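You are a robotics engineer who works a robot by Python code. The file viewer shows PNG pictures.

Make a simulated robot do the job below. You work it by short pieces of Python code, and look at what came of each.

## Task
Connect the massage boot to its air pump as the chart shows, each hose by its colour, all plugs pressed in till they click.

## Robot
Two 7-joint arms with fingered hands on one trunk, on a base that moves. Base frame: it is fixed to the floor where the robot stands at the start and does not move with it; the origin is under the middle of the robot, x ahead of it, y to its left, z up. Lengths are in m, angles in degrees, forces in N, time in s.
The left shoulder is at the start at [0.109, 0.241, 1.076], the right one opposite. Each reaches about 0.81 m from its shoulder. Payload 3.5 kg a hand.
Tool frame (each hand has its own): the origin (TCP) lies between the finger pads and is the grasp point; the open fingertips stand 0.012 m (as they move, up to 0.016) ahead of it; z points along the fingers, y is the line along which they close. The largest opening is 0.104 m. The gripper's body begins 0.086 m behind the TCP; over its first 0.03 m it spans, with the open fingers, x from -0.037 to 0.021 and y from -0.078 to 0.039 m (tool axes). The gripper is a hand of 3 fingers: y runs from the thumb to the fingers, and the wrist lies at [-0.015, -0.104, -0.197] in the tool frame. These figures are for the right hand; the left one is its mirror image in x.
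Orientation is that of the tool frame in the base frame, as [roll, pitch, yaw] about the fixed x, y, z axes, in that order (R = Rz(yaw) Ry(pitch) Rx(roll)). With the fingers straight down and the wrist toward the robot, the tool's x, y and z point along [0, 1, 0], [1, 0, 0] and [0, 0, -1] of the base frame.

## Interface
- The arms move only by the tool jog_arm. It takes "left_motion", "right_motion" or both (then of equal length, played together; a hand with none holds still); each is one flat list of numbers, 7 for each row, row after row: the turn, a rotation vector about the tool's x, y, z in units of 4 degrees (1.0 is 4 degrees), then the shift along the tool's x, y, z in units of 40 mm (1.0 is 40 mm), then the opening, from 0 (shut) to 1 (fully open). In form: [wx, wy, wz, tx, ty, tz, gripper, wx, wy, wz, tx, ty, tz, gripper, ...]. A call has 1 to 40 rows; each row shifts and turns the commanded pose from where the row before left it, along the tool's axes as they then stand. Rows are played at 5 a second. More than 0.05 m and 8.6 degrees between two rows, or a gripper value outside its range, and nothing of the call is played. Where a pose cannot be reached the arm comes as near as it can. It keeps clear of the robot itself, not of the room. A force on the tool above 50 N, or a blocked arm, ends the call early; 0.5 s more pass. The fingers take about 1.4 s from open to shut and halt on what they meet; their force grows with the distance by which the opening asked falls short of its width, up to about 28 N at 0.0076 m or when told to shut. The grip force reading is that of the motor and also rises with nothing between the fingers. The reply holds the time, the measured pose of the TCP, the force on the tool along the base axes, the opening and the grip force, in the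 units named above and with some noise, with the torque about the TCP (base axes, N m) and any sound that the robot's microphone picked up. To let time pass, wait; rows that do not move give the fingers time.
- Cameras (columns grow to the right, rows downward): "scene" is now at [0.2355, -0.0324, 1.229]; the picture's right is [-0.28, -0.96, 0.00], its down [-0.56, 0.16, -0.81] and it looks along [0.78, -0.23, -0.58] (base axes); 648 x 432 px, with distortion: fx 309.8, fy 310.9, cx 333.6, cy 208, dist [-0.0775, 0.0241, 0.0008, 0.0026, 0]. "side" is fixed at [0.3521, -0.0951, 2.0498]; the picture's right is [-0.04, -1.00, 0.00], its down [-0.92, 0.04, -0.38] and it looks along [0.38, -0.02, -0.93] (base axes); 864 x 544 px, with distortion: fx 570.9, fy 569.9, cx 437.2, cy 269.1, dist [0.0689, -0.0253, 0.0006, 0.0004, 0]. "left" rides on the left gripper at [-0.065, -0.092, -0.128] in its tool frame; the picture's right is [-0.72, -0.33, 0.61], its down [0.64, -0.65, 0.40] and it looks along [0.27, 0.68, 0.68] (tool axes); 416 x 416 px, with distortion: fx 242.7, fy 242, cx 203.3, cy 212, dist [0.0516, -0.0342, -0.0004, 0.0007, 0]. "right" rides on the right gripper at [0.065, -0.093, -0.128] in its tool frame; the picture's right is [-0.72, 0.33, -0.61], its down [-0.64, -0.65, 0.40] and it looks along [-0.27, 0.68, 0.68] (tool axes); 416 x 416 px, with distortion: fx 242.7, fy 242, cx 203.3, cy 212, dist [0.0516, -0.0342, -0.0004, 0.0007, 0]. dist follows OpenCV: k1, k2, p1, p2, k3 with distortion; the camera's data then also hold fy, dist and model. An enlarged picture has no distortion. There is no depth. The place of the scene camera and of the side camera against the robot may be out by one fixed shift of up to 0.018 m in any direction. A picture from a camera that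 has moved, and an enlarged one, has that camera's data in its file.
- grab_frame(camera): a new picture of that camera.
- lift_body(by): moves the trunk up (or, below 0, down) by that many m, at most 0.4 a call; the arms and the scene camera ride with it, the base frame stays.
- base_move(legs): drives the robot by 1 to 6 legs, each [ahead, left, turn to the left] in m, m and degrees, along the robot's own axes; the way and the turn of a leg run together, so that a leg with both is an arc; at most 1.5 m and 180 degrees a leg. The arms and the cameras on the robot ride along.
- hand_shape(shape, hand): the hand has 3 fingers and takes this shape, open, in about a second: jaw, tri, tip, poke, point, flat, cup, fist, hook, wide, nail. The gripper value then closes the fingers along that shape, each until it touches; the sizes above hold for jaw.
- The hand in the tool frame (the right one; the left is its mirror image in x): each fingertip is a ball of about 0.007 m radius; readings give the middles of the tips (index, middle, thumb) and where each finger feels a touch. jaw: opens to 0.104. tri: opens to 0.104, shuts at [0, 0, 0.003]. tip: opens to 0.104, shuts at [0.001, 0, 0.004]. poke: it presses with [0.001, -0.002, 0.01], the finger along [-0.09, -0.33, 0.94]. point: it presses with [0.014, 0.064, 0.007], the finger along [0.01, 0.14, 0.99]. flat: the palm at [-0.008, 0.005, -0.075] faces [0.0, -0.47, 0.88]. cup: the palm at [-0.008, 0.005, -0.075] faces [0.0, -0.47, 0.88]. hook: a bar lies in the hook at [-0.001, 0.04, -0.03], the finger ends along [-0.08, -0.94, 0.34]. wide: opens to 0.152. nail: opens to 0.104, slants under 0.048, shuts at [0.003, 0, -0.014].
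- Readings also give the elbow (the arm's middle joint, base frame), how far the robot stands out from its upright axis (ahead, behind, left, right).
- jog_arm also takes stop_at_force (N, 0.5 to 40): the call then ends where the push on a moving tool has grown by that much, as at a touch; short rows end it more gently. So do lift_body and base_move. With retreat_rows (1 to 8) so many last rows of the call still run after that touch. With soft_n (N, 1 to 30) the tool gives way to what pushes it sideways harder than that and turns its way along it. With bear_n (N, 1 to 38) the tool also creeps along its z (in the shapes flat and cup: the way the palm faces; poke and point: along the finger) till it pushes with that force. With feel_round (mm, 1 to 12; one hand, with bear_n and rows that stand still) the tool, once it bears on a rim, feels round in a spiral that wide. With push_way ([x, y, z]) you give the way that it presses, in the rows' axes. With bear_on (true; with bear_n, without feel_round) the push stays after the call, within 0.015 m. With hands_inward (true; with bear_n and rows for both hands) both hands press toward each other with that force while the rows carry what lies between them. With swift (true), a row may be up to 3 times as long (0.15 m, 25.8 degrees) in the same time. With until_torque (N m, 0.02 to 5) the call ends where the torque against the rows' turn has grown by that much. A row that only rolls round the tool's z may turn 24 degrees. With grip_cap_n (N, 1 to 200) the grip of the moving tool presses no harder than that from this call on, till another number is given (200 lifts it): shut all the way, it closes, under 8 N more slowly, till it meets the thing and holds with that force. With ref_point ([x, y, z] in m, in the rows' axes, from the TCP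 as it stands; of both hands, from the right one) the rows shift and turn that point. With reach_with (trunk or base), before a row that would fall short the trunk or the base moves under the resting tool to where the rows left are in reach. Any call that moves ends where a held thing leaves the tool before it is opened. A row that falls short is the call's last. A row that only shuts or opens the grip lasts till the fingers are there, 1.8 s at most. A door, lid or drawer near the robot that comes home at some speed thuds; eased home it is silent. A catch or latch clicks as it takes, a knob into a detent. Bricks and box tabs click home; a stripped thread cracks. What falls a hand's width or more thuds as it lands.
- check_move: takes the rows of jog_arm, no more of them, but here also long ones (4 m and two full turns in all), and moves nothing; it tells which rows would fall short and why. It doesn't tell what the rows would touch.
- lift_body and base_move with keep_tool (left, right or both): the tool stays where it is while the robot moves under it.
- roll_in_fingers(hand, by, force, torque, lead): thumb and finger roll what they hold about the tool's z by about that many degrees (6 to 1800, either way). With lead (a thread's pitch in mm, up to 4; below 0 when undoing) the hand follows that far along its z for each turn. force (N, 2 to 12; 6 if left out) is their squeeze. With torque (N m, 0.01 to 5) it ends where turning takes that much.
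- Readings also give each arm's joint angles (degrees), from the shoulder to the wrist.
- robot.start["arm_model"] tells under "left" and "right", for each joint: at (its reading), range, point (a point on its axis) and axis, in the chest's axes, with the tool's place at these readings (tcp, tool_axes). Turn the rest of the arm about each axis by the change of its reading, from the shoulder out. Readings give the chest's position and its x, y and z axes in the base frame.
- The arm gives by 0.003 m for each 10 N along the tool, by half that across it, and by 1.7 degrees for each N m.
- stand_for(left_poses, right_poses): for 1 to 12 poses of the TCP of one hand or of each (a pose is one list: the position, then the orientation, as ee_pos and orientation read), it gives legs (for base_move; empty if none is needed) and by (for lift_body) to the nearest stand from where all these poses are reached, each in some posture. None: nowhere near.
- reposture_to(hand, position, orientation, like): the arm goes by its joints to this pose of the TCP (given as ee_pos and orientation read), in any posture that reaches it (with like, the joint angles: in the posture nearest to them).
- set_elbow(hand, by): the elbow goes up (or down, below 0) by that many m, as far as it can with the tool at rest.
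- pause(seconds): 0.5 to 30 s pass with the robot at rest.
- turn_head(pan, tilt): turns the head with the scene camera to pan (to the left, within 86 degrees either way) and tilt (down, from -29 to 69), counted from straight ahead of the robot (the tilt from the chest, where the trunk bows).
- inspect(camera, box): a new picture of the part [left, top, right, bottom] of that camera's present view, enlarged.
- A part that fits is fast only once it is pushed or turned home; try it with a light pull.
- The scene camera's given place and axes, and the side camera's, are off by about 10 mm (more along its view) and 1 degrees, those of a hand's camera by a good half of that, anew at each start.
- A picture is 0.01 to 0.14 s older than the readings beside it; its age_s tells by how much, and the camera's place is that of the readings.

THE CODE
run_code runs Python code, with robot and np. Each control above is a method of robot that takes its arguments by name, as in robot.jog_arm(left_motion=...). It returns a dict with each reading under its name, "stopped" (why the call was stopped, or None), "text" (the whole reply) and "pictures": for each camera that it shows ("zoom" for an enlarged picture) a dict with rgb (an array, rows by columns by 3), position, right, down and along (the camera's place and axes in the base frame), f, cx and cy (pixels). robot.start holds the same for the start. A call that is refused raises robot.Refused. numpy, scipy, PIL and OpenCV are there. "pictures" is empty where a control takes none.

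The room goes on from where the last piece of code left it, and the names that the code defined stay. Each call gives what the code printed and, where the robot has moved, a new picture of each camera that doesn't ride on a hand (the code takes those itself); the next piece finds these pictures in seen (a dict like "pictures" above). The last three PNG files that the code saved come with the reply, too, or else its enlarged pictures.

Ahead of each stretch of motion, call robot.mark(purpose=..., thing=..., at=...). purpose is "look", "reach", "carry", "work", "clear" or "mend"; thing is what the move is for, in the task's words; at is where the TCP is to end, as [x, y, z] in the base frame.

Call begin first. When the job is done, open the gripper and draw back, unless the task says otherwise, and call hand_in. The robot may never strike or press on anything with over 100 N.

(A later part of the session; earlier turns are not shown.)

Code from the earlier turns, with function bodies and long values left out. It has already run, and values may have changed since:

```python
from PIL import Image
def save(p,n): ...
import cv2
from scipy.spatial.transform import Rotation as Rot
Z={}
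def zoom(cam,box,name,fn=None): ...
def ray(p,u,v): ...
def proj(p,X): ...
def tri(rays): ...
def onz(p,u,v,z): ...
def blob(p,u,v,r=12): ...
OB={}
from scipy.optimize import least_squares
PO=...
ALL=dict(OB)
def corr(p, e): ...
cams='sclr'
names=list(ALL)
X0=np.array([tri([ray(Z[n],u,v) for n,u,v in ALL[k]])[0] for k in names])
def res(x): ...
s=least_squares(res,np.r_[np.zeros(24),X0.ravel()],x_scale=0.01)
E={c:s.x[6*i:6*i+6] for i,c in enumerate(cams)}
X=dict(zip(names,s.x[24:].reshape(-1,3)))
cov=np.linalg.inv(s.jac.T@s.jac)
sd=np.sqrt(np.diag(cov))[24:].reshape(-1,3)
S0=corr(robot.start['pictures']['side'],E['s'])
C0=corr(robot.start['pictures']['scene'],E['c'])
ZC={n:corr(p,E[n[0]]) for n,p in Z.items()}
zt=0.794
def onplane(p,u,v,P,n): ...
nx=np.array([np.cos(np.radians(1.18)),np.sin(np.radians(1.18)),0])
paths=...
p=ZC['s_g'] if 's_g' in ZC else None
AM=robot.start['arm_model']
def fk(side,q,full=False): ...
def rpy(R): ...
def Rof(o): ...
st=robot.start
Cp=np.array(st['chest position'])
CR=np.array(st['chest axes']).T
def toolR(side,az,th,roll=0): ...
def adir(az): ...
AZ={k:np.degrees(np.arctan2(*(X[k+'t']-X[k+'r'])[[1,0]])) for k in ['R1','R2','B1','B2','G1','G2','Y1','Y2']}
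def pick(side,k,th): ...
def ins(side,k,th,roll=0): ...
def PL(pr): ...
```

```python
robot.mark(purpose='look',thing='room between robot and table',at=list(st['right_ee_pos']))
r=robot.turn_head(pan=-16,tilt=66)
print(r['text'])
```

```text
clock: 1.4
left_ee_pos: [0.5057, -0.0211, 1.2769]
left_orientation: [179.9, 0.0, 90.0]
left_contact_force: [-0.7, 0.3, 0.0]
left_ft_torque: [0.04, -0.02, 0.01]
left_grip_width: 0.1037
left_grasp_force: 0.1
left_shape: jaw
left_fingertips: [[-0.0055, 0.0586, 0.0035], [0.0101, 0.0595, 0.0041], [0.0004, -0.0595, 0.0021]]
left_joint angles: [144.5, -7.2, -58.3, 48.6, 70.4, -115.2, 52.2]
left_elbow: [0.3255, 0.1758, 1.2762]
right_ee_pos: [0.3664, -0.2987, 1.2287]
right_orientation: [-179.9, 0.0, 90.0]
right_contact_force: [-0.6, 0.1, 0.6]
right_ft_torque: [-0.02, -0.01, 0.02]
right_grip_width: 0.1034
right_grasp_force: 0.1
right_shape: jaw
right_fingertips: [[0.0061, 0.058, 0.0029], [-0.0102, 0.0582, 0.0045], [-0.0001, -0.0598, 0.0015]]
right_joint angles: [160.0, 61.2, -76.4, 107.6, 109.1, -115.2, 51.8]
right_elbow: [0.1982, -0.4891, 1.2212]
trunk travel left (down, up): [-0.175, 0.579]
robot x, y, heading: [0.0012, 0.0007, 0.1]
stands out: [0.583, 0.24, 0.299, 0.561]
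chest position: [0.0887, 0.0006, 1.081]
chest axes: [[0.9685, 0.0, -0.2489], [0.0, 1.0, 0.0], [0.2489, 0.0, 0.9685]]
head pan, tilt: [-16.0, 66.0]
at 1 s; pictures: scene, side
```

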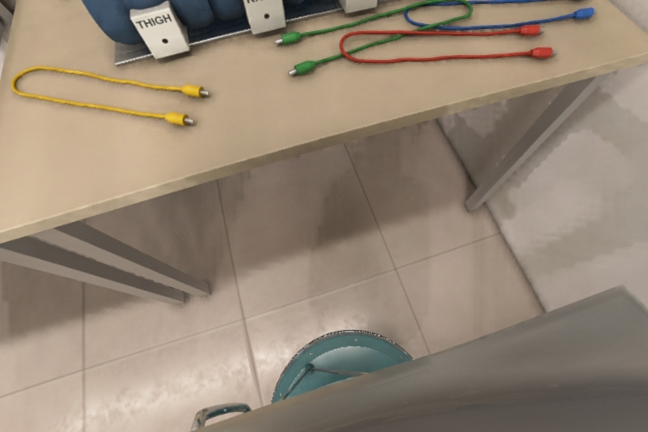

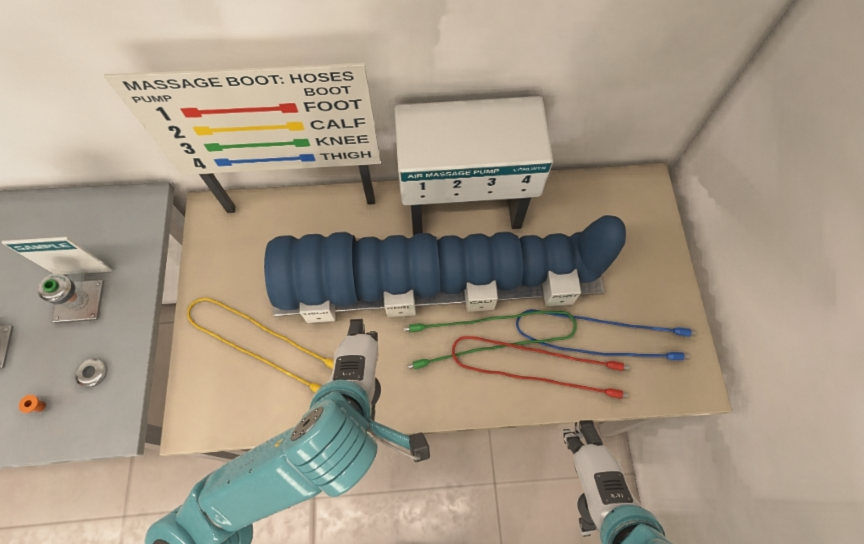

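```python
C1=corr(seen['scene'],E['c']);print({a:b for a,b in seen['scene'].items() if a!='rgb'})
for z in [0,0.2,0.4,0.6,0.8,1.0]: print(z,onz(C1,330,332,z),onz(C1,225,405,z))
for z in [1.0,1.1,1.15]: print(z,onz(C1,330,385,z),onz(C1,620,287,z))
def ik(side,P,R,q0,qref=None,w=0.0):
    m=AM[side];lo=np.array(m['range'])[:,0];hi=np.array(m['range'])[:,1]
    def f(q):
        p,r=fk(side,q)
        e=np.r_[(p-P)*1000,np.degrees(Rot.from_matrix(r@R.T).as_rotvec())*3]
        u=(q-(lo+hi)/2)/((hi-lo)/2)
        return np.r_[e,0.5*u**3,(q-qref)*w if qref is not None else []]
    s=least_squares(f,np.clip(q0,lo+.01,hi-.01),bounds=(lo,hi),max_nfev=40)
    return s.x,np.linalg.norm(s.fun[:6])
def chest(dx,dy,dz,hd=0):
    Rz=Rot.from_euler('z',hd,degrees=True).as_matrix()
    return Rz@np.array([0.0875,0,1.081+dz])+[dx,dy,0],Rz@CR
def test(side,pr,ch,q0=None):
    c,R=ch
    if q0 is None: q0=np.array([60,30,-30,60,60,-60,0.])
    q,e=ik(side,R.T@(pr[0]-c),R.T@pr[1],q0)
    el=R@fk(side,q,True)[2][3]+c
    return q.round(0),round(e,1),el.round(2)
th=20
seq=[('right','R1',0),('right','FOOT',1),('right','R2',0),('right','P1',1),('left','G1',0),('left','KNEE',1),('left','G2',0),('left','P3',1),('right','Y1',0),('right','CALF',1),('right','Y2',0),('right','P2',1),('right','B1',0),('right','P4',1),('right','B2',0),('right','THIGH',1)]
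for ch in [(0.24,-0.05,0.1,0)]:
    print(ch)
    for sd_,k,i in seq: print(sd_,k,*test(sd_,(ins if i else pick)(sd_,k,th),chest(*ch)))
```

```text
{'position': array([ 0.1955, -0.0201,  1.1779]), 'right': array([-0.2752, -0.9614,  0.    ]), 'down': array([-0.8784,  0.2515, -0.4064]), 'along': array([ 0.3907, -0.1119, -0.9137]), 'f': 309.8, 'cx': 333.6, 'cy': 208.0, 'fy': 310.9, 'dist': array([-0.0775,  0.0241,  0.0008,  0.0026,  0.    ]), 'model': 'radial', 'age_s': 0.018}
0 [ 0.2403 -0.0007  0.    ] [0.1151 0.4081 0.    ]
0.2 [ 0.2323 -0.0031  0.2   ] [0.1283 0.3368 0.2   ]
0.4 [ 0.2244 -0.0055  0.4   ] [0.1414 0.2655 0.4   ]
0.6 [ 0.2164 -0.0079  0.6   ] [0.1545 0.1941 0.6   ]
0.8 [ 0.2084 -0.0103  0.8   ] [0.1677 0.1228 0.8   ]
1.0 [ 0.2005 -0.0127  1.    ] [0.1808 0.0515 1.    ]
1.0 [ 0.1747 -0.005   1.    ] [ 0.1714 -0.1887  1.    ]
1.1 [ 0.1845 -0.0103  1.1   ] [ 0.183  -0.0955  1.1   ]
1.15 [ 0.1895 -0.013   1.15  ] [ 0.1888 -0.0489  1.15  ]
(0.24, -0.05, 0.1, 0)
right R1 [  8.  96. -45. 133.   6. -63.  88.] 0.0 [ 0.37 -0.59  1.18]
right FOOT [ 28.  69. -24.  98. 104. -60. -93.] 0.0 [ 0.4  -0.57  1.07]
right R2 [ -0. 102. -51. 141.  -7. -67. 103.] 0.0 [ 0.37 -0.59  1.21]
right P1 [ 91.  18. -58.  64.  85. -71. -59.] 0.0 [ 0.64 -0.36  1.12]
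left G1 [  82.   -7. -104.   87.   36. -105.   96.] 0.0 [0.62 0.13 1.06]
left KNEE [ 55.  27. -62. 112.  47. -64. -26.] 0.0 [0.54 0.3  0.97]
left G2 [  20.  -21.  -57.   93.  -52. -110.   45.] 0.0 [0.39 0.06 0.91]
left P3 [106. -23. -90.  21. 107. -47. -57.] 23.1 [0.61 0.05 1.18]
right Y1 [  67.  -23.  -90.   72.   27. -115.  110.] 45.5 [ 0.56 -0.15  1.01]
right CALF [ 41.  52. -41. 116.  73. -59. -56.] 0.0 [ 0.46 -0.52  1.01]
right Y2 [  63.  -23.  -92.   79.   27. -115.  115.] 66.0 [ 0.55 -0.15  1.  ]
right P2 [ 88.  25. -51.  66.  85. -77. -66.] 0.0 [ 0.62 -0.4   1.11]
right B1 [ -5.  48.  27.  96.  34. -57.  -4.] 0.0 [ 0.31 -0.52  0.99]
right P4 [ 89.  37. -51.  57.  96. -82. -84.] 0.0 [ 0.6  -0.45  1.13]
right B2 [-17.  39.  39. 108.  38. -58. -16.] 0.0 [ 0.25 -0.49  0.97]
right THIGH [ 74.  -3. -84.  83.  45. -54. -10.] 0.0 [ 0.61 -0.25  1.03]
at 1 s; pictures: none, as the robot has not moved
```

```python
import time
def ik2(side,P,R,q0,it=60,qref=None):
    m=AM[side];lo=np.array(m['range'])[:,0].astype(float);hi=np.array(m['range'])[:,1].astype(float)
    q=np.array(q0,float)
    for k in range(it):
        p,r,pts,axs=fkf(side,q)
        e=np.r_[P-p,0.2*rv(R@r.T)]
        J=np.vstack([np.cross(axs,p-pts).T,0.2*axs.T])
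        u=(q-(lo+hi)/2)/((hi-lo)/2)
        Wi=np.diag(1/(1+20*np.abs(u)**12))
        Jp=Wi@J.T@np.linalg.inv(J@Wi@J.T+1e-4*np.eye(6))
        g=-0.15*u**5 if k<it-10 else np.zeros(7)
        dq=Jp@e+(np.eye(7)-Jp@J)@g
        n=np.abs(dq).max()
        if n>0.3: dq*=0.3/n
        q=np.clip(q+np.degrees(dq),lo,hi)
    return q,np.linalg.norm(e)*1000
def rv(R):
    v=np.array([R[2,1]-R[1,2],R[0,2]-R[2,0],R[1,0]-R[0,1]])/2;s=np.linalg.norm(v);c=(np.trace(R)-1)/2
    return v*(np.arctan2(s,c)/s) if s>1e-9 else v
PRE={}
for s_ in AM:
    m=AM[s_];A=np.array(m['axis']);A=A/np.linalg.norm(A,axis=1)[:,None]
    K=[np.array([[0,-a[2],a[1]],[a[2],0,-a[0]],[-a[1],a[0],0]]) for a in A]
    T=np.array(m['tool_axes']).T;U,_,Vt=np.linalg.svd(T)
    PRE[s_]=(A,np.array(m['point']),K,[k@k for k in K],np.array(m['at']),np.array(m['tcp']),U@Vt)
I3=np.eye(3)
def fkf(side,q):
    A,Pp,K,K2,at,tcp,T=PRE[side];R=I3;t=np.zeros(3);pts=np.zeros((7,3));axs=np.zeros((7,3));d=np.radians(q-at);sn=np.sin(d);cs=1-np.cos(d)
    for i in range(7):
        pts[i]=R@Pp[i]+t;axs[i]=R@A[i];Ri=I3+sn[i]*K[i]+cs[i]*K2[i]
        R=R@Ri;t=pts[i]-R@Pp[i]
    return R@tcp+t,R@T,pts,axs
def test(side,pr,ch,q0=None):
    c,R=ch
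    if q0 is None: q0=np.array([60,30,-30,70,60,-60,0.])
    q,e=ik2(side,R.T@(pr[0]-c),R.T@pr[1],q0,it=40)
    m=np.array(AM[side]['range']);mg=np.minimum(q-m[:,0],m[:,1]-q)
    mg[3]=min(q[3]-25,144-q[3])
    return q.round(0),round(e,1),(R@fkf(side,q)[2][3]+c).round(2),round(mg.min()-e)
t0=time.time()
print([f'{k}' for _,k,_ in seq])
for dz in [0.0,0.08]:
  for dy,hd in [(0.1,0),(0.05,10),(0,15),(0,25),(-0.05,20),(-0.1,30),(0.05,20),(-0.1,0),(-0.15,0),(0,-20),(-0.05,-15),(-0.1,-10)]:
    print(dz,dy,hd,[test(sd_,(ins if i else pick)(sd_,k,th),chest(0.25,dy,dz,hd))[3] for sd_,k,i in seq])
print(time.time()-t0)
```

```text
['R1', 'FOOT', 'R2', 'P1', 'G1', 'KNEE', 'G2', 'P3', 'Y1', 'CALF', 'Y2', 'P2', 'B1', 'P4', 'B2', 'THIGH']
0.0 0.1 0 [25, 29, 17, 30, -125, 25, -147, -173, 7, 31, 0, 27, 39, -23, 40, 27]
0.0 0.05 10 [16, 28, 9, 32, -141, 22, -178, -329, 8, 20, 1, 30, 30, 22, 42, 22]
0.0 0 15 [7, 28, 1, 33, -102, 24, -143, -345, 6, 12, -2, 31, 43, 24, 39, 24]
0.0 0 25 [11, 22, 7, 33, -203, 12, -195, -364, 15, 9, 7, 31, 38, 22, 35, 14]
0.0 -0.05 20 [-7, 28, -42, 34, -63, 26, -107, -319, 5, 5, -11, 32, 39, 26, 31, 28]
0.0 -0.1 30 [-40, 24, -70, 34, -80, 21, -89, -303, 8, -18, 0, 33, 34, 28, 26, 26]
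0.0 0.05 20 [19, 21, 15, 31, -241, 10, -237, -451, 16, 17, 8, 29, 41, 19, 37, 12]
0.0 -0.1 0 [-65, 30, -181, 33, 19, 19, 10, -21, -209, 18, -306, 35, 27, 30, 16, 11]
0.0 -0.15 0 [-89, 25, -233, 25, 22, 17, 17, 10, -290, 19, -329, 35, 19, 32, 7, 0]
0.0 0 -20 [17, 33, 5, -29, 21, 7, 13, 20, -245, 42, -263, -31, 53, -56, 44, 3]
0.0 -0.05 -15 [7, 36, -35, -20, 21, 7, 15, 24, -280, 34, -309, -16, 44, -25, 30, 0]
0.0 -0.1 -10 [-11, 38, -104, -1, 21, 9, 17, 25, -290, 28, -356, 12, 32, 10, 19, -35]
0.08 0.1 0 [32, 32, 25, 34, -142, 25, -156, -203, -20, 36, -42, 31, 31, -16, 42, 32]
0.08 0.05 10 [23, 34, 17, 36, -152, 22, -148, -228, -39, 25, -67, 34, 44, 26, 41, 27]
0.08 0 15 [15, 34, 10, 38, -106, 24, -98, -309, -65, 17, -100, 36, 41, 29, 39, 29]
0.08 0 25 [19, 27, 14, 40, -207, 12, -180, -423, -49, 15, -81, 40, 38, 31, 36, 19]
0.08 -0.05 20 [7, 34, 3, 39, -61, 26, -51, -341, -89, 11, -129, 38, 39, 34, 37, 33]
0.08 -0.1 30 [3, 29, 1, 40, -75, 21, -43, -365, -98, 4, -139, 40, 37, 34, 28, 31]
0.08 0.05 20 [26, 27, 22, 38, -250, 10, -232, -451, -24, 22, -51, 36, 41, 26, 38, 17]
0.08 -0.1 0 [2, 35, -52, 35, 8, 24, 4, -7, -231, 23, -271, 39, 34, 34, 23, 11]
0.08 -0.15 0 [-12, 30, -76, 27, 11, 22, 7, 17, -319, 24, -353, 37, 26, 36, 15, -6]
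0.08 0 -20 [24, 36, 13, -24, 5, 13, 0, 26, -219, 46, -243, -24, 52, -50, 51, 3]
0.08 -0.05 -15 [15, 40, 4, -4, 7, 13, 2, 27, -265, 39, -294, 5, 51, -18, 37, -1]
0.08 -0.1 -10 [7, 43, -19, 12, 9, 14, 5, 27, -312, 33, -342, 21, 38, 19, 26, -44]
8.851561784744263
at 1 s; pictures: none, as the robot has not moved
```

```python
th=15
def pick(side,k,th=15): return X[k+'t']-adir(AZ[k])*0.035+[0,0,0.004], toolR(side,AZ[k],th)
def ins(side,k,th=15,roll=0): return X[k]-nx*0.021+[0,0,0.004], toolR(side,1.18,th,roll)
for ch in [(0.24,0.08,0,12),(0.24,0.07,0,15),(0.23,0.07,0,15),(0.24,0.1,0,10)]:
    print(ch,[(k,test(sd_,(ins if i else pick)(sd_,k,th),chest(*ch))[3]) for sd_,k,i in seq if sd_=='right'])
ch=chest(0.24,0.08,0,13)
for sd_,k,i in seq:
    if sd_=='right': print(k,*test(sd_,(ins if i else pick)(sd_,k,th),ch))
for P,az in [((0.62,0.42,0.98),1),((0.62,0.42,0.98),45),((0.6,0.45,1.0),20)]:
    print(test('left',(np.array(P),toolR('left',az,15)),ch))
from scipy.spatial.transform import Slerp
from scipy.interpolate import CubicSpline,PchipInterpolator
LAST=dict(r)
def pose(side,rd=None):
    rd=rd or LAST
    return np.array(rd[side+'_ee_pos'],float),Rof(rd[side+'_orientation'])
def dense(wps,n=60):
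    # wps: list of (P,R,g); smooth curve through them
    P=np.array([w[0] for w in wps]);Rs=Rot.from_matrix([w[1] for w in wps]);G=np.array([w[2] for w in wps])
    d=[max(np.linalg.norm(P[i+1]-P[i]),np.degrees((Rs[i].inv()*Rs[i+1]).magnitude())*0.004,1e-4) for i in range(len(P)-1)]
    t=np.r_[0,np.cumsum(d)];tt=np.linspace(0,t[-1],n*len(P))
    return PchipInterpolator(t,P)(tt),Slerp(t,Rs)(tt),np.interp(tt,t,G)
def plan(wps,v=0.035,w=7.0,n=None,ease=True):
    P,Rs,G=dense(wps)
    c=np.maximum(np.linalg.norm(np.diff(P,axis=0),axis=1)/v,np.degrees((Rs[:-1].inv()*Rs[1:]).magnitude())/w)+1e-9
    S=np.r_[0,np.cumsum(c)]
    if n is None: n=max(1,int(np.ceil(S[-1]+(1.6 if ease and S[-1]>1 else 0))))
    wt=np.ones(n)
    if ease and n>=4: wt[0]=0.5;wt[-1]=0.3;wt[-2]=0.7
    u=np.r_[0,np.cumsum(wt)]/wt.sum()*S[-1];u[-1]=S[-1]
    Pn=np.array([np.interp(u,S,P[:,i]) for i in range(3)]).T;Rn=Slerp(S,Rs)(np.clip(u,0,S[-1])).as_matrix();Gn=np.interp(u,S,G)
    return Pn,Rn,Gn
def rows_of(Pn,Rn,Gn):
    out=[]
    for i in range(1,len(Pn)):
        out+=list(np.degrees(rv(Rn[i-1].T@Rn[i]))/4)+list(Rn[i-1].T@(Pn[i]-Pn[i-1])/0.04)+[float(np.clip(Gn[i],0,1))]
    return [float(x) for x in out]
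GR={'left':1.0,'right':1.0}
def mkrows(side,wps,**kw):
    P,R=pose(side);return rows_of(*plan([(P,R,GR[side])]+list(wps),**kw))
def brief(r,sides=('left','right')):
    print('t',r['clock'],'stopped:',r['stopped'])
    for s_ in sides:
        print(' ',s_,r[s_+'_ee_pos'],r[s_+'_orientation'],'F',r[s_+'_contact_force'],'T',r[s_+'_ft_torque'],'w',r[s_+'_grip_width'],'gf',r[s_+'_grasp_force'])
        print('    q',r[s_+'_joint angles'],'el',r[s_+'_elbow'],'tips',r[s_+'_fingertips'])
    known=('clock','left_ee','left_or','left_con','left_ft','left_gr','left_sh','left_fi','left_jo','left_el','right_ee','right_or','right_con','right_ft','right_gr','right_sh','right_fi','right_jo','right_el','trunk tr','robot x','stands out','chest','head pan')
    for l in r['text'].split('\n'):
        if not l.startswith(known): print('  >>',l)
def jog(left=None,right=None,**kw):
    global LAST
    a={}
    if left is not None: a['left_motion']=left
    if right is not None: a['right_motion']=right
    r=robot.jog_arm(**a,**kw);LAST=r
    if left is not None: GR['left']=left[-1]
    if right is not None: GR['right']=right[-1]
    brief(r,[s_ for s_,m in (('left',left),('right',right)) if m is not None]);return r
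```

```text
(0.24, 0.08, 0, 12) [('R1', 25), ('FOOT', 23), ('R2', 19), ('P1', 29), ('Y1', 16), ('CALF', 27), ('Y2', 8), ('P2', 25), ('B1', 39), ('P4', -3), ('B2', 43), ('THIGH', 20)]
(0.24, 0.07, 0, 15) [('R1', 24), ('FOOT', 22), ('R2', 18), ('P1', 29), ('Y1', 17), ('CALF', 24), ('Y2', 8), ('P2', 26), ('B1', 41), ('P4', 10), ('B2', 40), ('THIGH', 18)]
(0.23, 0.07, 0, 15) [('R1', 25), ('FOOT', 22), ('R2', 19), ('P1', 28), ('Y1', 18), ('CALF', 26), ('Y2', 9), ('P2', 25), ('B1', 40), ('P4', 0), ('B2', 41), ('THIGH', 20)]
(0.24, 0.1, 0, 10) [('R1', 29), ('FOOT', 23), ('R2', 23), ('P1', 28), ('Y1', 17), ('CALF', 30), ('Y2', 8), ('P2', 24), ('B1', 31), ('P4', -22), ('B2', 45), ('THIGH', 20)]
R1 [-28.  29.  75. 118.  50. -78. -14.] 0.0 [ 0.28 -0.33  0.89] 26
FOOT [ -31.   70.   57.   80.  114.  -93. -106.] 0.0 [ 0.42 -0.42  1.01] 22
R2 [-31.  19.  82. 124.  55. -80. -21.] 0.0 [ 0.24 -0.3   0.88] 20
P1 [102.  54. -59.  73. 105. -87. -62.] 0.0 [ 0.64 -0.31  1.08] 28
Y1 [ 124.   -6. -120.  112.   94.  -93.  150.] 0.0 [ 0.66 -0.01  1.16] 17
CALF [-17.  64.  42. 118. 103. -80. -72.] 0.0 [ 0.42 -0.41  0.97] 26
Y2 [ 122.  -15. -115.  110.   98.  -96.  156.] 0.0 [0.64 0.03 1.15] 8
P2 [106.  60. -64.  66. 111. -90. -72.] 0.0 [ 0.62 -0.33  1.09] 25
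B1 [-18.  58.  70.  63.  61. -66. -41.] 0.0 [ 0.4  -0.41  0.95] 38
P4 [ 123.   55.  -92.   25.  123. -102. -105.] 0.0 [ 0.63 -0.31  1.14] 0
B2 [-24.  47.  80.  77.  64. -72. -47.] 0.0 [ 0.34 -0.39  0.93] 42
THIGH [ 69.  36. -59. 125.  59. -74.  -6.] 0.0 [ 0.65 -0.23  0.94] 19
(array([ 82.,  67., -42., 115., 116., -85., -57.]), np.float64(0.0), array([0.36, 0.63, 1.04]), 29)
(array([ 78.,  71., -36., 134.,  89., -79.,  -3.]), np.float64(0.0), array([0.34, 0.64, 1.05]), 10)
(array([ 73.,  75., -28., 122., 112., -82., -40.]), np.float64(0.0), array([0.31, 0.64, 1.05]), 22)
at 1 s; pictures: none, as the robot has not moved
```

```python
robot.mark(purpose='reach',thing='red hose plug',at=[0.596,-0.51,0.87])
r=robot.base_move(legs=[[0.243,0.051,14]]);LAST=r;print(r['text'])
r=robot.turn_head(pan=-54,tilt=44);LAST=r
print(r['robot x, y, heading'],r['chest position'])
```

```text
clock: 3.5
left_ee_pos: [0.7328, 0.1833, 1.2753]
left_orientation: [-179.9, 0.0, 104.3]
left_contact_force: [-0.3, 0.5, -0.8]
left_ft_torque: [-0.01, -0.02, 0.02]
left_grip_width: 0.1037
left_grasp_force: 0.1
left_shape: jaw
left_fingertips: [[-0.0055, 0.0586, 0.0035], [0.0101, 0.0595, 0.0041], [0.0004, -0.0595, 0.0021]]
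left_joint angles: [144.5, -7.2, -58.3, 48.6, 70.4, -115.2, 52.3]
left_elbow: [0.5068, 0.3385, 1.2784]
right_ee_pos: [0.664, -0.1191, 1.2285]
right_orientation: [-179.9, 0.0, 104.2]
right_contact_force: [-0.5, 0.4, -0.7]
right_ft_torque: [0.01, 0.02, 0.01]
right_grip_width: 0.1034
right_grasp_force: 0.1
right_shape: jaw
right_fingertips: [[0.0061, 0.058, 0.0029], [-0.0102, 0.0582, 0.0045], [-0.0001, -0.0598, 0.0015]]
right_joint angles: [160.0, 61.2, -76.4, 107.6, 109.1, -115.2, 51.8]
right_elbow: [0.5531, -0.3469, 1.219]
trunk travel left (down, up): [-0.175, 0.579]
robot x, y, heading: [0.2349, 0.0809, 14.2]
stands out: [0.583, 0.24, 0.299, 0.561]
chest position: [0.3221, 0.1015, 1.0808]
chest axes: [[0.939, 0.2369, -0.2493], [-0.2446, 0.9696, -0.0001], [0.2417, 0.0611, 0.9684]]
head pan, tilt: [-16.0, 66.0]
[0.2354, 0.0811, 14.2] [0.3223, 0.1016, 1.0808]
at 5 s; pictures: scene, side
```

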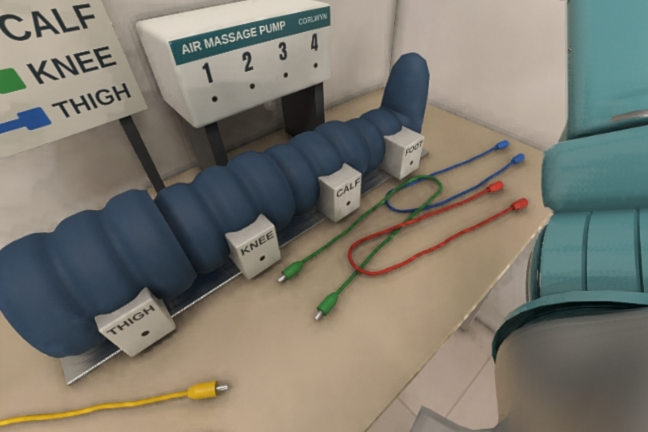

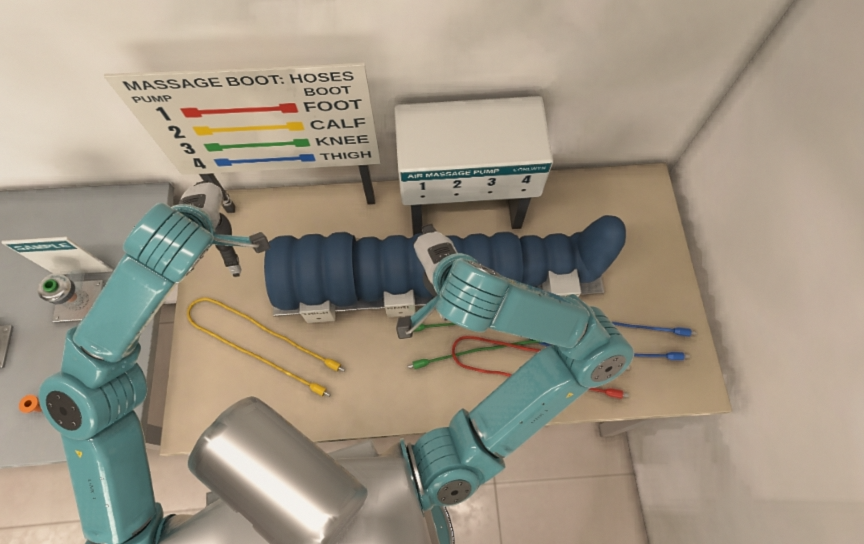

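```python
from scipy import ndimage as ni
from PIL import ImageDraw
HOLES=['P1','P2','P3','P4','THIGH','KNEE','CALF','FOOT']
CK={'side':'s','scene':'c','left':'l','right':'r'}
SZ={'side':(864,544),'scene':(648,432),'left':(416,416),'right':(416,416)}
def meta(p): return {k:v for k,v in p.items() if k!='rgb'}
# observation store: dict(cam, fid, stand, p(meta), name, uv, sig)
OBS=[]
for k in ALL:
    for n,u,v in ALL[k]: OBS.append(dict(cam=n[0],fid='0'+n[0],stand=0,p=meta(Z[n]),name=k,uv=np.array([u,v],float),sig=0.7 if k in OB else 2.0))
STAND=1;FID=[0]
def zoom_at(cam,Xw,k=6,full=None):
    full=full or robot.grab_frame(camera=cam)['pictures'][cam]
    u,v=proj(corr(full,E[CK[cam]]),Xw);W,H=SZ[cam]
    if not(4<u<W-4 and 4<v<H-4) or (Xw-full['position'])@full['along']<0.03: return None
    w,h=W/k,H/k;l=int(np.clip(u-w/2,0,W-w));t=int(np.clip(v-h/2,0,H-h))
    return robot.inspect(camera=cam,box=[l,t,int(l+w),int(t+h)])['pictures']['zoom']
def findhole(p,pc,Xw,tol=0.012):
    uv=proj(pc,Xw);dep=(Xw-pc['position'])@pc['along'];sc=p['f']/dep
    ring=np.array([proj(pc,Xw+0.0045*(np.cos(a)*np.array([-nx[1],nx[0],0])+np.sin(a)*np.array([0,0,1]))) for a in np.linspace(0,2*np.pi,24,endpoint=False)])
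    A0=cv2.contourArea(ring.astype(np.float32))
    r=int(sc*(tol+0.008));g=p['rgb'].astype(float).mean(2);H,W=g.shape
    l,t=max(int(uv[0])-r,0),max(int(uv[1])-r,0);w=g[t:max(int(uv[1])+r,0),l:max(int(uv[0])+r,0)]
    if w.size<50: return None
    bg=np.percentile(w,70);lab,n=ni.label(w<0.6*bg);best=None
    for i in range(1,n+1):
        m=lab==i;yy,xx=np.nonzero(m)
        if xx.min()==0 or yy.min()==0 or xx.max()==w.shape[1]-1 or yy.max()==w.shape[0]-1: continue
        if not 0.5*A0<m.sum()<1.7*A0: continue
        md=ni.binary_dilation(m,iterations=3);rg=ni.binary_dilation(md,iterations=2)&~md
        b=np.median(w[rg]);mn=np.median(w[m])
        if np.percentile(w[rg],5)<0.7*b: continue
        a=np.clip(((b-w)/(b-mn)-0.25)/0.5,0,1)*md;Y,Xx=np.mgrid[:w.shape[0],:w.shape[1]]
        c=np.array([(a*Xx).sum()/a.sum()+l,(a*Y).sum()/a.sum()+t]);d=np.linalg.norm(c-uv)
        if d<tol*sc and(best is None or d<best[1]): best=(c,d,m.sum()/A0)
    return best
def see_holes(cams,names=None,tol=0.012,fn='holes.png'):
    tiles=[];FID[0]+=1
    for cam in cams:
        full=robot.grab_frame(camera=cam)['pictures'][cam]
        for k in (names or HOLES):
            p=zoom_at(cam,X[k],full=full)
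            if p is None: continue
            pc=corr(p,E[CK[cam]]);b=findhole(p,pc,X[k],tol)
            if b is None: continue
            sc=p['f']/((X[k]-pc['position'])@pc['along'])
            OBS.append(dict(cam=CK[cam],fid=f'{FID[0]}{CK[cam]}',stand=STAND,p=meta(p),name=k,uv=b[0],sig=max(0.7,0.00015*sc)))
            print(cam,k,'off mm',((b[0]-proj(pc,X[k]))/sc*1000).round(1),'area',round(b[2],2))
            im=Image.fromarray(p['rgb']);d=ImageDraw.Draw(im);u,v=b[0];d.line([u-4,v,u+4,v],fill='red');d.line([u,v-4,u,v+4],fill='red')
            t=im.crop((int(u-60),int(v-60),int(u+60),int(v+60)));ImageDraw.Draw(t).text((2,2),cam+' '+k,fill='red');tiles.append(t)
    if tiles and fn:
        M=Image.new('RGB',(120*8,120*((len(tiles)+7)//8)))
        for i,t in enumerate(tiles): M.paste(t,(120*(i%8),120*(i//8)))
        M.save(fn)
see_holes(['scene','left','right','side'],tol=0.016)
save(robot.grab_frame(camera='left')['pictures']['left'],'b.png');save(robot.grab_frame(camera='right')['pictures']['right'],'c.png')
```

```text
scene P1 off mm [-0.5  0.5] area 1.1
scene P2 off mm [-0.2  0.4] area 1.14
scene P3 off mm [0.1 0.3] area 1.12
scene P4 off mm [0.4 0.2] area 1.1
scene THIGH off mm [-1.1  2.6] area 1.11
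scene KNEE off mm [0.  1.8] area 1.12
scene CALF off mm [0.7 1.3] area 1.12
scene FOOT off mm [1.2 0.9] area 1.11
right P1 off mm [2.6 5.5] area 1.14
right P2 off mm [2.9 5.8] area 1.12
right P3 off mm [3.3 6.2] area 1.14
right KNEE off mm [0.7 6.7] area 0.94
right CALF off mm [1.7 7.7] area 0.94
right FOOT off mm [2.9 9. ] area 0.87
side P1 off mm [0. 0.] area 1.14
side P2 off mm [0. 0.] area 1.19
side P3 off mm [0.1 0. ] area 1.13
side P4 off mm [-0.1 -0. ] area 1.11
side THIGH off mm [0.1 0. ] area 1.0
side KNEE off mm [ 0.1 -0. ] area 0.99
at 5 s; pictures: holes.png, b.png, c.png
```

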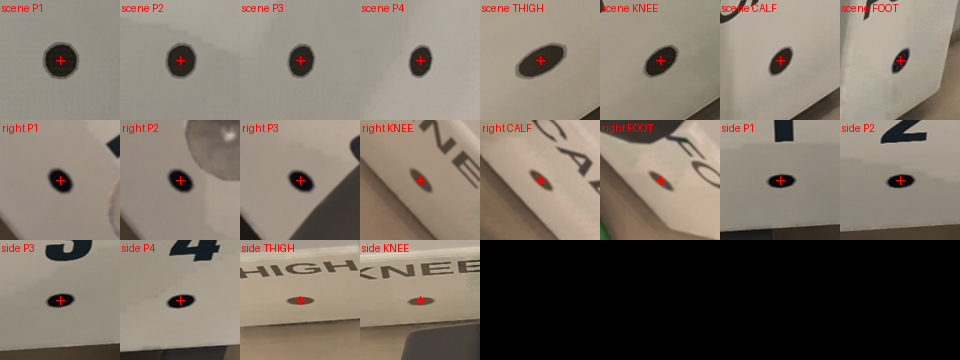

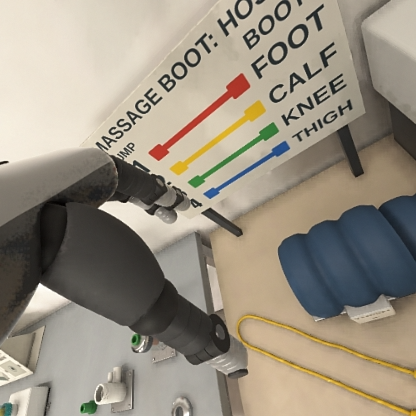

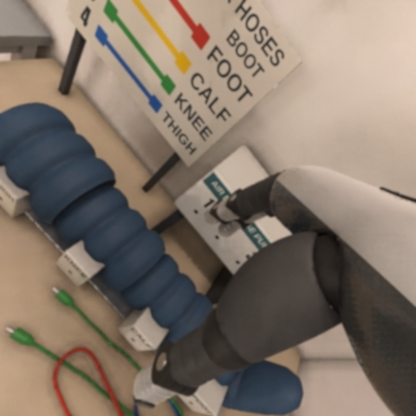

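```python
from scipy.sparse import lil_matrix
def orth(p):
    A=np.array([p['right'],p['down'],p['along']]).T;U,_,Vt=np.linalg.svd(A);return U@Vt
TIPOBS=[]  # (cam, point in nominal camera frame, normalized uv, sigma in m)
def BA(verbose=True):
    global E,X,FE
    names=sorted({o['name'] for o in OBS});fids=sorted({o['fid'] for o in OBS if o['cam']!='s'})
    ci=np.array([cams.index(o['cam']) for o in OBS]);pi=np.array([names.index(o['name']) for o in OBS])
    fi=np.array([fids.index(o['fid']) if o['cam']!='s' else len(fids) for o in OBS])
    A=np.array([orth(o['p']) for o in OBS]);c=np.array([o['p']['position'] for o in OBS])
    xy=np.array([[(o['uv'][0]-o['p']['cx'])/o['p']['f'],(o['uv'][1]-o['p']['cy'])/o['p']['f']] for o in OBS]);w=np.array([o['p']['f']/o['sig'] for o in OBS])
    nP=len(names);nF=len(fids);pl=[names.index(k) for k in names if k in PO]
    hp=[names.index(k) for k in HOLES[:4]];hb=[names.index(k) for k in HOLES[4:]]
    def res(x):
        e=x[:24].reshape(4,6);P=x[24:24+3*nP].reshape(-1,3);F=np.vstack([x[24+3*nP:].reshape(-1,6),np.zeros(6)])
        d=np.einsum('nij,ni->nj',A,P[pi]-c)-e[ci,3:]-F[fi,3:]
        d=Rot.from_rotvec(e[ci,:3]+F[fi,:3]).inv().apply(d)
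        r=[((d[:,:2]/d[:,2:]-xy)*w[:,None]).ravel()]
        r+=[(e[:2,:3]/0.012).ravel(),(e[:2,3:]/0.012).ravel(),(e[2:,:3]/0.006).ravel(),(e[2:,3:]/0.004).ravel(),(F[:-1,:3]/0.0015).ravel(),(F[:-1,3:]/0.0006).ravel()]
        r+=[(P[hp,2]-P[hp,2].mean())/0.0002,(P[hb,2]-P[hb,2].mean())/0.0002,(P[pl,2]-P[pl,2].mean())/0.001]
        for cm,pc,n2,sg in TIPOBS:
            ee=e[cams.index(cm)];dd=Rot.from_rotvec(ee[:3]).inv().apply(pc-ee[3:]);r.append((dd[:2]-n2*dd[2])/sg)
        return np.concatenate(r)
    x0=np.r_[np.concatenate([E[c_] for c_ in cams]),np.concatenate([X[k] for k in names]),np.zeros(6*nF)]
    s=least_squares(res,x0,x_scale=0.01,loss='soft_l1',f_scale=2.0,max_nfev=30)
    E={c_:s.x[6*i:6*i+6] for i,c_ in enumerate(cams)};X.update(zip(names,s.x[24:24+3*nP].reshape(-1,3)))
    FE=dict(zip(fids,s.x[24+3*nP:].reshape(-1,6)))
    sd=np.sqrt(np.diag(np.linalg.inv(s.jac.T@s.jac)))
    print('cost',round(s.cost,1),'n',len(s.fun),'worst',np.abs(s.fun[:2*len(OBS)]).max().round(1))
    if verbose:
        for i,c_ in enumerate(cams): print(c_,np.degrees(E[c_][:3]),E[c_][3:],'sd',sd[6*i+3:6*i+6])
        for k in HOLES+['R1t']: print(k,X[k],sd[24+3*names.index(k):27+3*names.index(k)])
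BA()
AZ={k:np.degrees(np.arctan2(*(X[k+'t']-X[k+'r'])[[1,0]])) for k in ['R1','R2','B1','B2','G1','G2','Y1','Y2']}
P,R=pick('right','R1');print(P,AZ)
wr=[(P+[0,0.03,0.2],toolR('right',-90,8),0.6),(P+[0,0,0.06],R,0.36)]
wl=[(np.array([0.62,0.42,1.02]),toolR('left',15,15),0.5)]
rl=mkrows('left',wl);rr=mkrows('right',wr);n=max(len(rl),len(rr))//7;print(n)
rl=mkrows('left',wl,n=n);rr=mkrows('right',wr,n=n)
print(robot.check_move(left_motion=rl,right_motion=rr)['text'])
```

```text
cost 12.9 n 264 worst 1.1
s [-0.2784  0.4347  0.5332] [ 0.0101  0.0081 -0.001 ] sd [0.003  0.0059 0.0039]
c [ 0.0173 -0.2538  1.1117] [-0.0032 -0.0072 -0.0073] sd [0.0023 0.0029 0.0024]
l [-0.167   0.0964 -0.2252] [ 0.0029  0.0005 -0.0005] sd [0.0029 0.0027 0.0027]
r [0.1331 0.2827 0.3426] [ 0.0014 -0.0073  0.0036] sd [0.0027 0.0021 0.0026]
P1 [ 0.9222 -0.1106  1.0157] [0.003  0.0025 0.0032]
P2 [ 0.9235 -0.1799  1.0157] [0.0031 0.0025 0.0032]
P3 [ 0.9247 -0.2492  1.0157] [0.0031 0.0025 0.0032]
P4 [ 0.926  -0.3185  1.0157] [0.0031 0.0026 0.0032]
THIGH [0.7246 0.1287 0.8492] [0.0027 0.0025 0.0033]
KNEE [ 0.7279 -0.0497  0.8492] [0.0026 0.0023 0.0033]
CALF [ 0.7312 -0.228   0.8492] [0.0026 0.0022 0.0033]
FOOT [ 0.7345 -0.4062  0.8492] [0.0028 0.0024 0.0033]
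R1t [ 0.5877 -0.5385  0.8155] [0.0028 0.0027 0.0035]
[ 0.5959 -0.5045  0.8195] {'R1': np.float64(-103.57218677129507), 'R2': np.float64(-103.26777275773968), 'B1': np.float64(-101.06603334413245), 'B2': np.float64(-94.81042807075464), 'G1': np.float64(95.44341948962918), 'G2': np.float64(102.9289315497914), 'Y1': np.float64(-120.32042501525422), 'Y2': np.float64(-120.24097384444909)}
19
right hand would fall short: row 2, 3, 4, 5, 6, 7, 8, 9, 10, 12, 18, 19 (row 2: joint 1, 6 at its end (1 is at the shoulder); short by 0.008 m and 0.0 degrees; another posture of the arm reaches the last pose; with reach_with the robot looks for a place from which the rows are in reach)
left fingertips at the last pose, as now bent (base frame): [[0.629, 0.363, 1.016], [0.646, 0.366, 1.019], [0.605, 0.477, 1.018]]
right fingertips at the last pose, as now bent (base frame): [[0.653, -0.513, 0.875], [0.65, -0.529, 0.878], [0.538, -0.49, 0.877]]
at 5 s; pictures: scene, side
```

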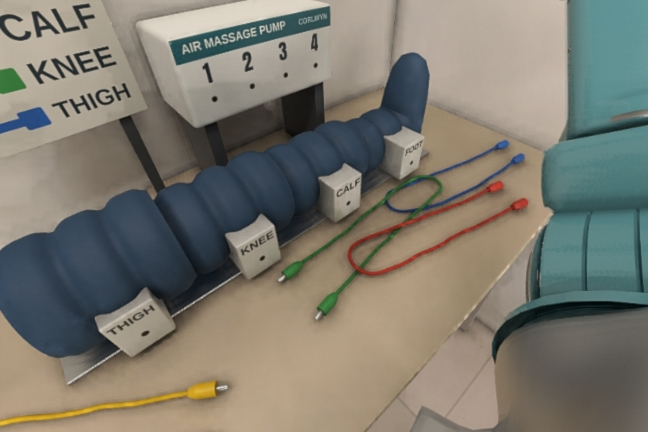

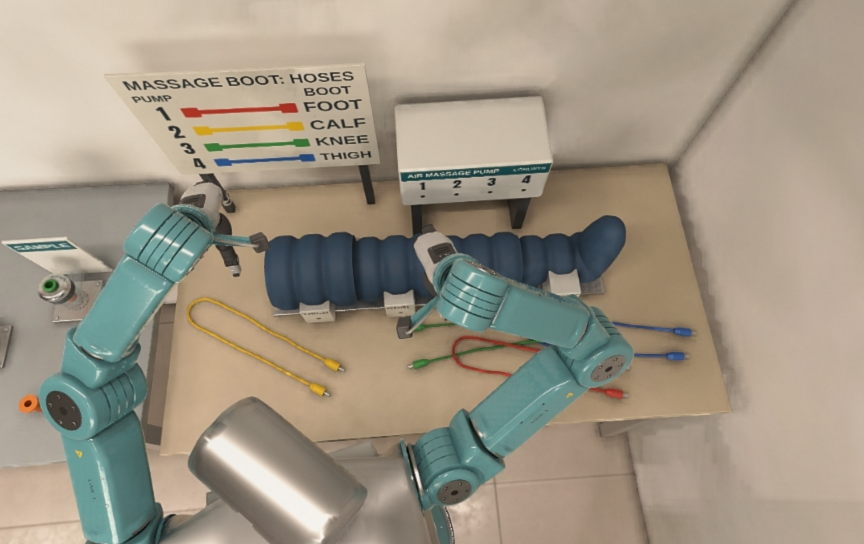

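```python
def chest_now(): return np.array(LAST['chest position']),np.array(LAST['chest axes']).T
def family(side,pr,N=25,seed=0):
    c,Rc=chest_now();rng=np.random.default_rng(seed);m=np.array(AM[side]['range']);out=[]
    for i in range(N):
        q0=m[:,0]+(m[:,1]-m[:,0])*rng.uniform(.15,.85,7)
        q,e=ik2(side,Rc.T@(pr[0]-c),Rc.T@pr[1],q0,it=30)
        if e<1: out.append((q.round(0),(Rc@fkf(side,q)[2][3]+c).round(2)))
    for q,el in sorted(out,key=lambda a:a[1][2]): print(q,el)
family('right',(P+[0,0,0.06],R))
def chk(**k):
    t=robot.check_move(**k)['text'];print('\n'.join(l for l in t.split('\n') if 'fingertips' not in l))
for mid in [[(np.array([0.64,-0.25,1.03]),toolR('right',-85,5),0.7)],[(np.array([0.66,-0.2,1.05]),toolR('right',-85,5),0.7),(np.array([0.62,-0.42,0.95]),toolR('right',-95,10),0.5)],[]]:
    rr=mkrows('right',mid+[(P+[0,0,0.06],R,0.36)]);print(len(rr)//7);chk(right_motion=rr)
```

```text
[ -10.   34.   86.  122. -134.  104.  158.] [ 0.36 -0.34  0.86]
[  -9.   34.   86.  122. -134.  104.  158.] [ 0.36 -0.34  0.86]
[ -10.   34.   86.  122. -134.  104.  158.] [ 0.36 -0.34  0.86]
[ 158.  145.  -94.  122. -127.   96.  165.] [ 0.32 -0.35  0.89]
[-31.  35.  87. 122.  57. -89. -10.] [ 0.29 -0.36  0.91]
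[-32.  35.  87. 122.  57. -89. -10.] [ 0.29 -0.36  0.92]
[-33.  35.  87. 122.  58. -88. -10.] [ 0.29 -0.36  0.92]
[-35.  35.  87. 122.  59. -86.  -9.] [ 0.28 -0.36  0.93]
[-36.  35.  87. 122.  59. -85.  -8.] [ 0.28 -0.36  0.93]
[129. 144. -92. 122.  64. -74.  -2.] [ 0.25 -0.37  0.98]
[113. 144. -91. 122.  69. -61.   4.] [ 0.23 -0.38  1.04]
[112. 144. -91. 122.  69. -60.   4.] [ 0.23 -0.38  1.05]
[116.  29.  91. 122. 123.  90.  49.] [ 0.68 -0.23  1.12]
[ 114.   29.   91.  122.  -56.  -92. -130.] [ 0.68 -0.23  1.12]
[ 115.   29.   91.  122.  -57.  -90. -131.] [ 0.68 -0.23  1.12]
[ 118.   29.   91.  122.  -58.  -88. -132.] [ 0.68 -0.23  1.13]
[117.  29.  91. 122. 123.  89.  48.] [ 0.68 -0.23  1.13]
[ 125.   29.   92.  122.  -61.  -82. -136.] [ 0.67 -0.24  1.16]
[ 134.   30.   93.  122.  -64.  -75. -140.] [ 0.65 -0.24  1.2 ]
[  46.  145.  -86.  122. -127.    7. -127.] [ 0.33 -0.35  1.27]
[ 36. 146. -86. 122. 139.   5. -29.] [ 0.37 -0.34  1.29]
[ 33. 146. -86. 122. 125.   7. -13.] [ 0.38 -0.33  1.3 ]
18
every row is in reach
18
every row is in reach
17
right hand would fall short: row 4, 5, 6, 7, 8, 9 (row 4: joint 1, 6 at its end (1 is at the shoulder); short by 0.023 m and 2.0 degrees; another posture of the arm reaches the last pose; with reach_with the robot looks for a place from which the rows are in reach)
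at 5 s; pictures: scene, side
```

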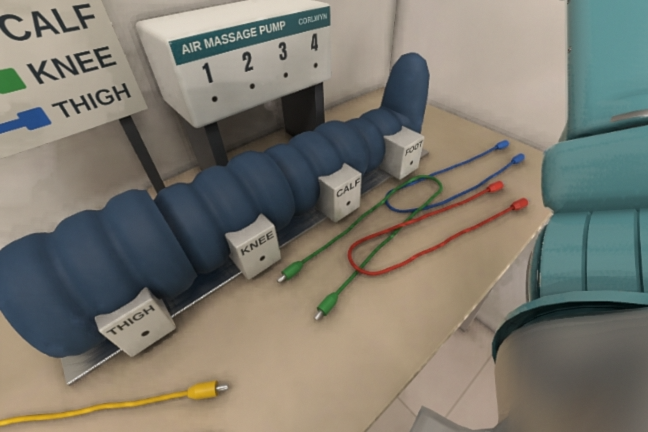

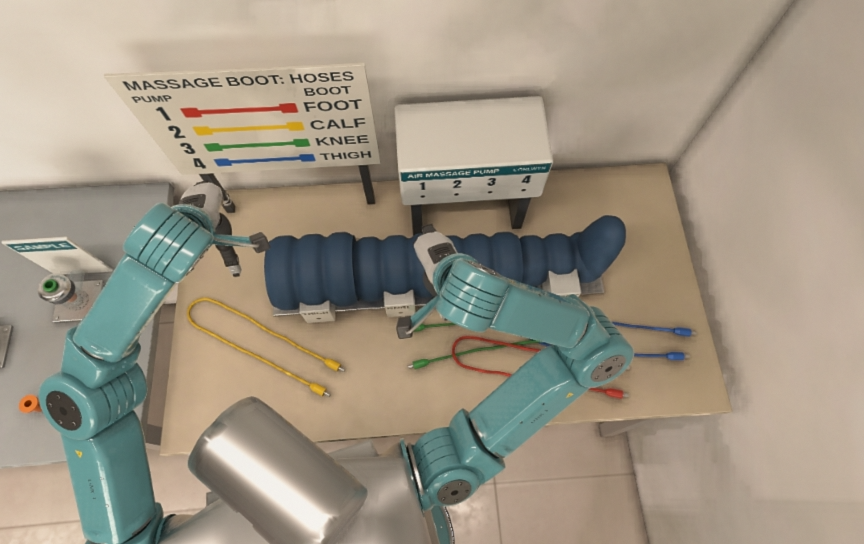

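```python
print(robot.check_move(right_motion=rr).keys())
c,Rc=chest_now();q0=np.array(LAST['right_joint angles'])
for zz in [0.06,0.1]:
  q1,e=ik2('right',Rc.T@(P+[0,0,zz]-c),Rc.T@R,[-25,35,80,122,55,-90,-10],it=8);print(q1,e)
  for u in np.linspace(0,1,11):
    p,r_,pts,_=fkf('right',q0+(q1-q0)*u);print(round(u,1),Rc@p+c,'el',Rc@pts[3]+c,'wr',Rc@pts[5]+c,(Rc@r_)[:,2])
```

```text
dict_keys(['stopped', 'text', 'right hand would fall short', 'right fingertips at the last pose, as now bent (base frame)', 'pictures'])
[-27.6631  35.0635  86.397  121.5437  55.6747 -91.6425 -12.1866] 4.656214496562794e-13
0.0 [ 0.6642 -0.1197  1.2288] el [ 0.549  -0.348   1.2197] wr [ 0.5668 -0.1598  1.4261] [-0.0007 -0.0006 -1.    ]
0.1 [ 0.6913 -0.0893  1.2085] el [ 0.59   -0.331   1.1942] wr [ 0.5986 -0.1459  1.404 ] [ 0.0223 -0.0057 -0.9997]
0.2 [ 0.7163 -0.0663  1.184 ] el [ 0.623  -0.3169  1.1529] wr [ 0.6316 -0.1465  1.3748] [ 0.0337  0.0482 -0.9982]
0.3 [ 0.7411 -0.0553  1.1554] el [ 0.6424 -0.3071  1.0989] wr [ 0.6646 -0.1614  1.3368] [ 0.0316  0.1447 -0.989 ]
0.4 [ 0.7666 -0.0608  1.1205] el [ 0.6438 -0.3025  1.0373] wr [ 0.6936 -0.1894  1.2884] [ 0.027   0.258  -0.9658]
0.5 [ 0.7906 -0.0869  1.0759] el [ 0.6244 -0.3036  0.9748] wr [ 0.7117 -0.2285  1.2299] [ 0.0372  0.3561 -0.9337]
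0.6 [ 0.8057 -0.1362  1.0195] el [ 0.5838 -0.3099  0.9193] wr [ 0.7112 -0.276   1.1662] [ 0.0713  0.4056 -0.9113]
0.7 [ 0.8003 -0.209   0.9554] el [ 0.5245 -0.3204  0.8788] wr [ 0.6864 -0.3275  1.107 ] [ 0.1157  0.3769 -0.919 ]
0.8 [ 0.7636 -0.3016  0.8967] el [ 0.4519 -0.3332  0.8601] wr [ 0.6374 -0.3776  1.0649] [ 0.1331  0.2517 -0.9586]
0.9 [ 0.6922 -0.405   0.864 ] el [ 0.3737 -0.3457  0.8679] wr [ 0.5715 -0.4191  1.0518] [ 0.0803  0.0323 -0.9962]
1.0 [ 0.5959 -0.5045  0.8795] el [ 0.2997 -0.3551  0.9036] wr [ 0.503  -0.4446  1.0739] [-0.0607 -0.2516 -0.9659]
[-30.1679  40.2502  92.2377 121.0234  59.8379 -96.3327  -9.6513] 1.4455007767925496e-12
0.0 [ 0.6642 -0.1197  1.2288] el [ 0.549  -0.348   1.2197] wr [ 0.5668 -0.1598  1.4261] [-0.0007 -0.0006 -1.    ]
0.1 [ 0.6896 -0.093   1.2084] el [ 0.5889 -0.333   1.1924] wr [ 0.598  -0.1503  1.4042] [ 0.0142  0.001  -0.9999]
0.2 [ 0.7134 -0.0747  1.184 ] el [ 0.62   -0.3213  1.1504] wr [ 0.6304 -0.1553  1.3755] [ 0.0184  0.057  -0.9982]
0.3 [ 0.7372 -0.0689  1.1555] el [ 0.6372 -0.3141  1.097 ] wr [ 0.6623 -0.1742  1.338 ] [ 0.012   0.1506 -0.9885]
0.4 [ 0.7613 -0.0795  1.1206] el [ 0.6365 -0.3122  1.0374] wr [ 0.689  -0.2054  1.2907] [ 0.006   0.257  -0.9664]
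0.5 [ 0.7824 -0.1096  1.0766] el [ 0.6158 -0.3158  0.9782] wr [ 0.7039 -0.2468  1.2348] [ 0.0161  0.3465 -0.9379]
0.6 [ 0.7932 -0.1609  1.0232] el [ 0.5752 -0.3243  0.9271] wr [ 0.6998 -0.2948  1.176 ] [ 0.0485  0.3885 -0.9202]
0.7 [ 0.7838 -0.2326  0.9658] el [ 0.5176 -0.3365  0.8914] wr [ 0.6728 -0.345   1.1241] [ 0.0894  0.3561 -0.9301]
0.8 [ 0.7463 -0.3207  0.9173] el [ 0.4484 -0.3505  0.8772] wr [ 0.6244 -0.3913  1.091 ] [ 0.1053  0.2332 -0.9667]
0.9 [ 0.6801 -0.4159  0.896 ] el [ 0.3756 -0.3637  0.8885] wr [ 0.5632 -0.4269  1.0864] [ 0.0599  0.0218 -0.9979]
1.0 [ 0.5959 -0.5045  0.9195] el [ 0.3081 -0.3736  0.9259] wr [ 0.503  -0.4446  1.1139] [-0.0607 -0.2516 -0.9659]
at 5 s; pictures: scene, side
```

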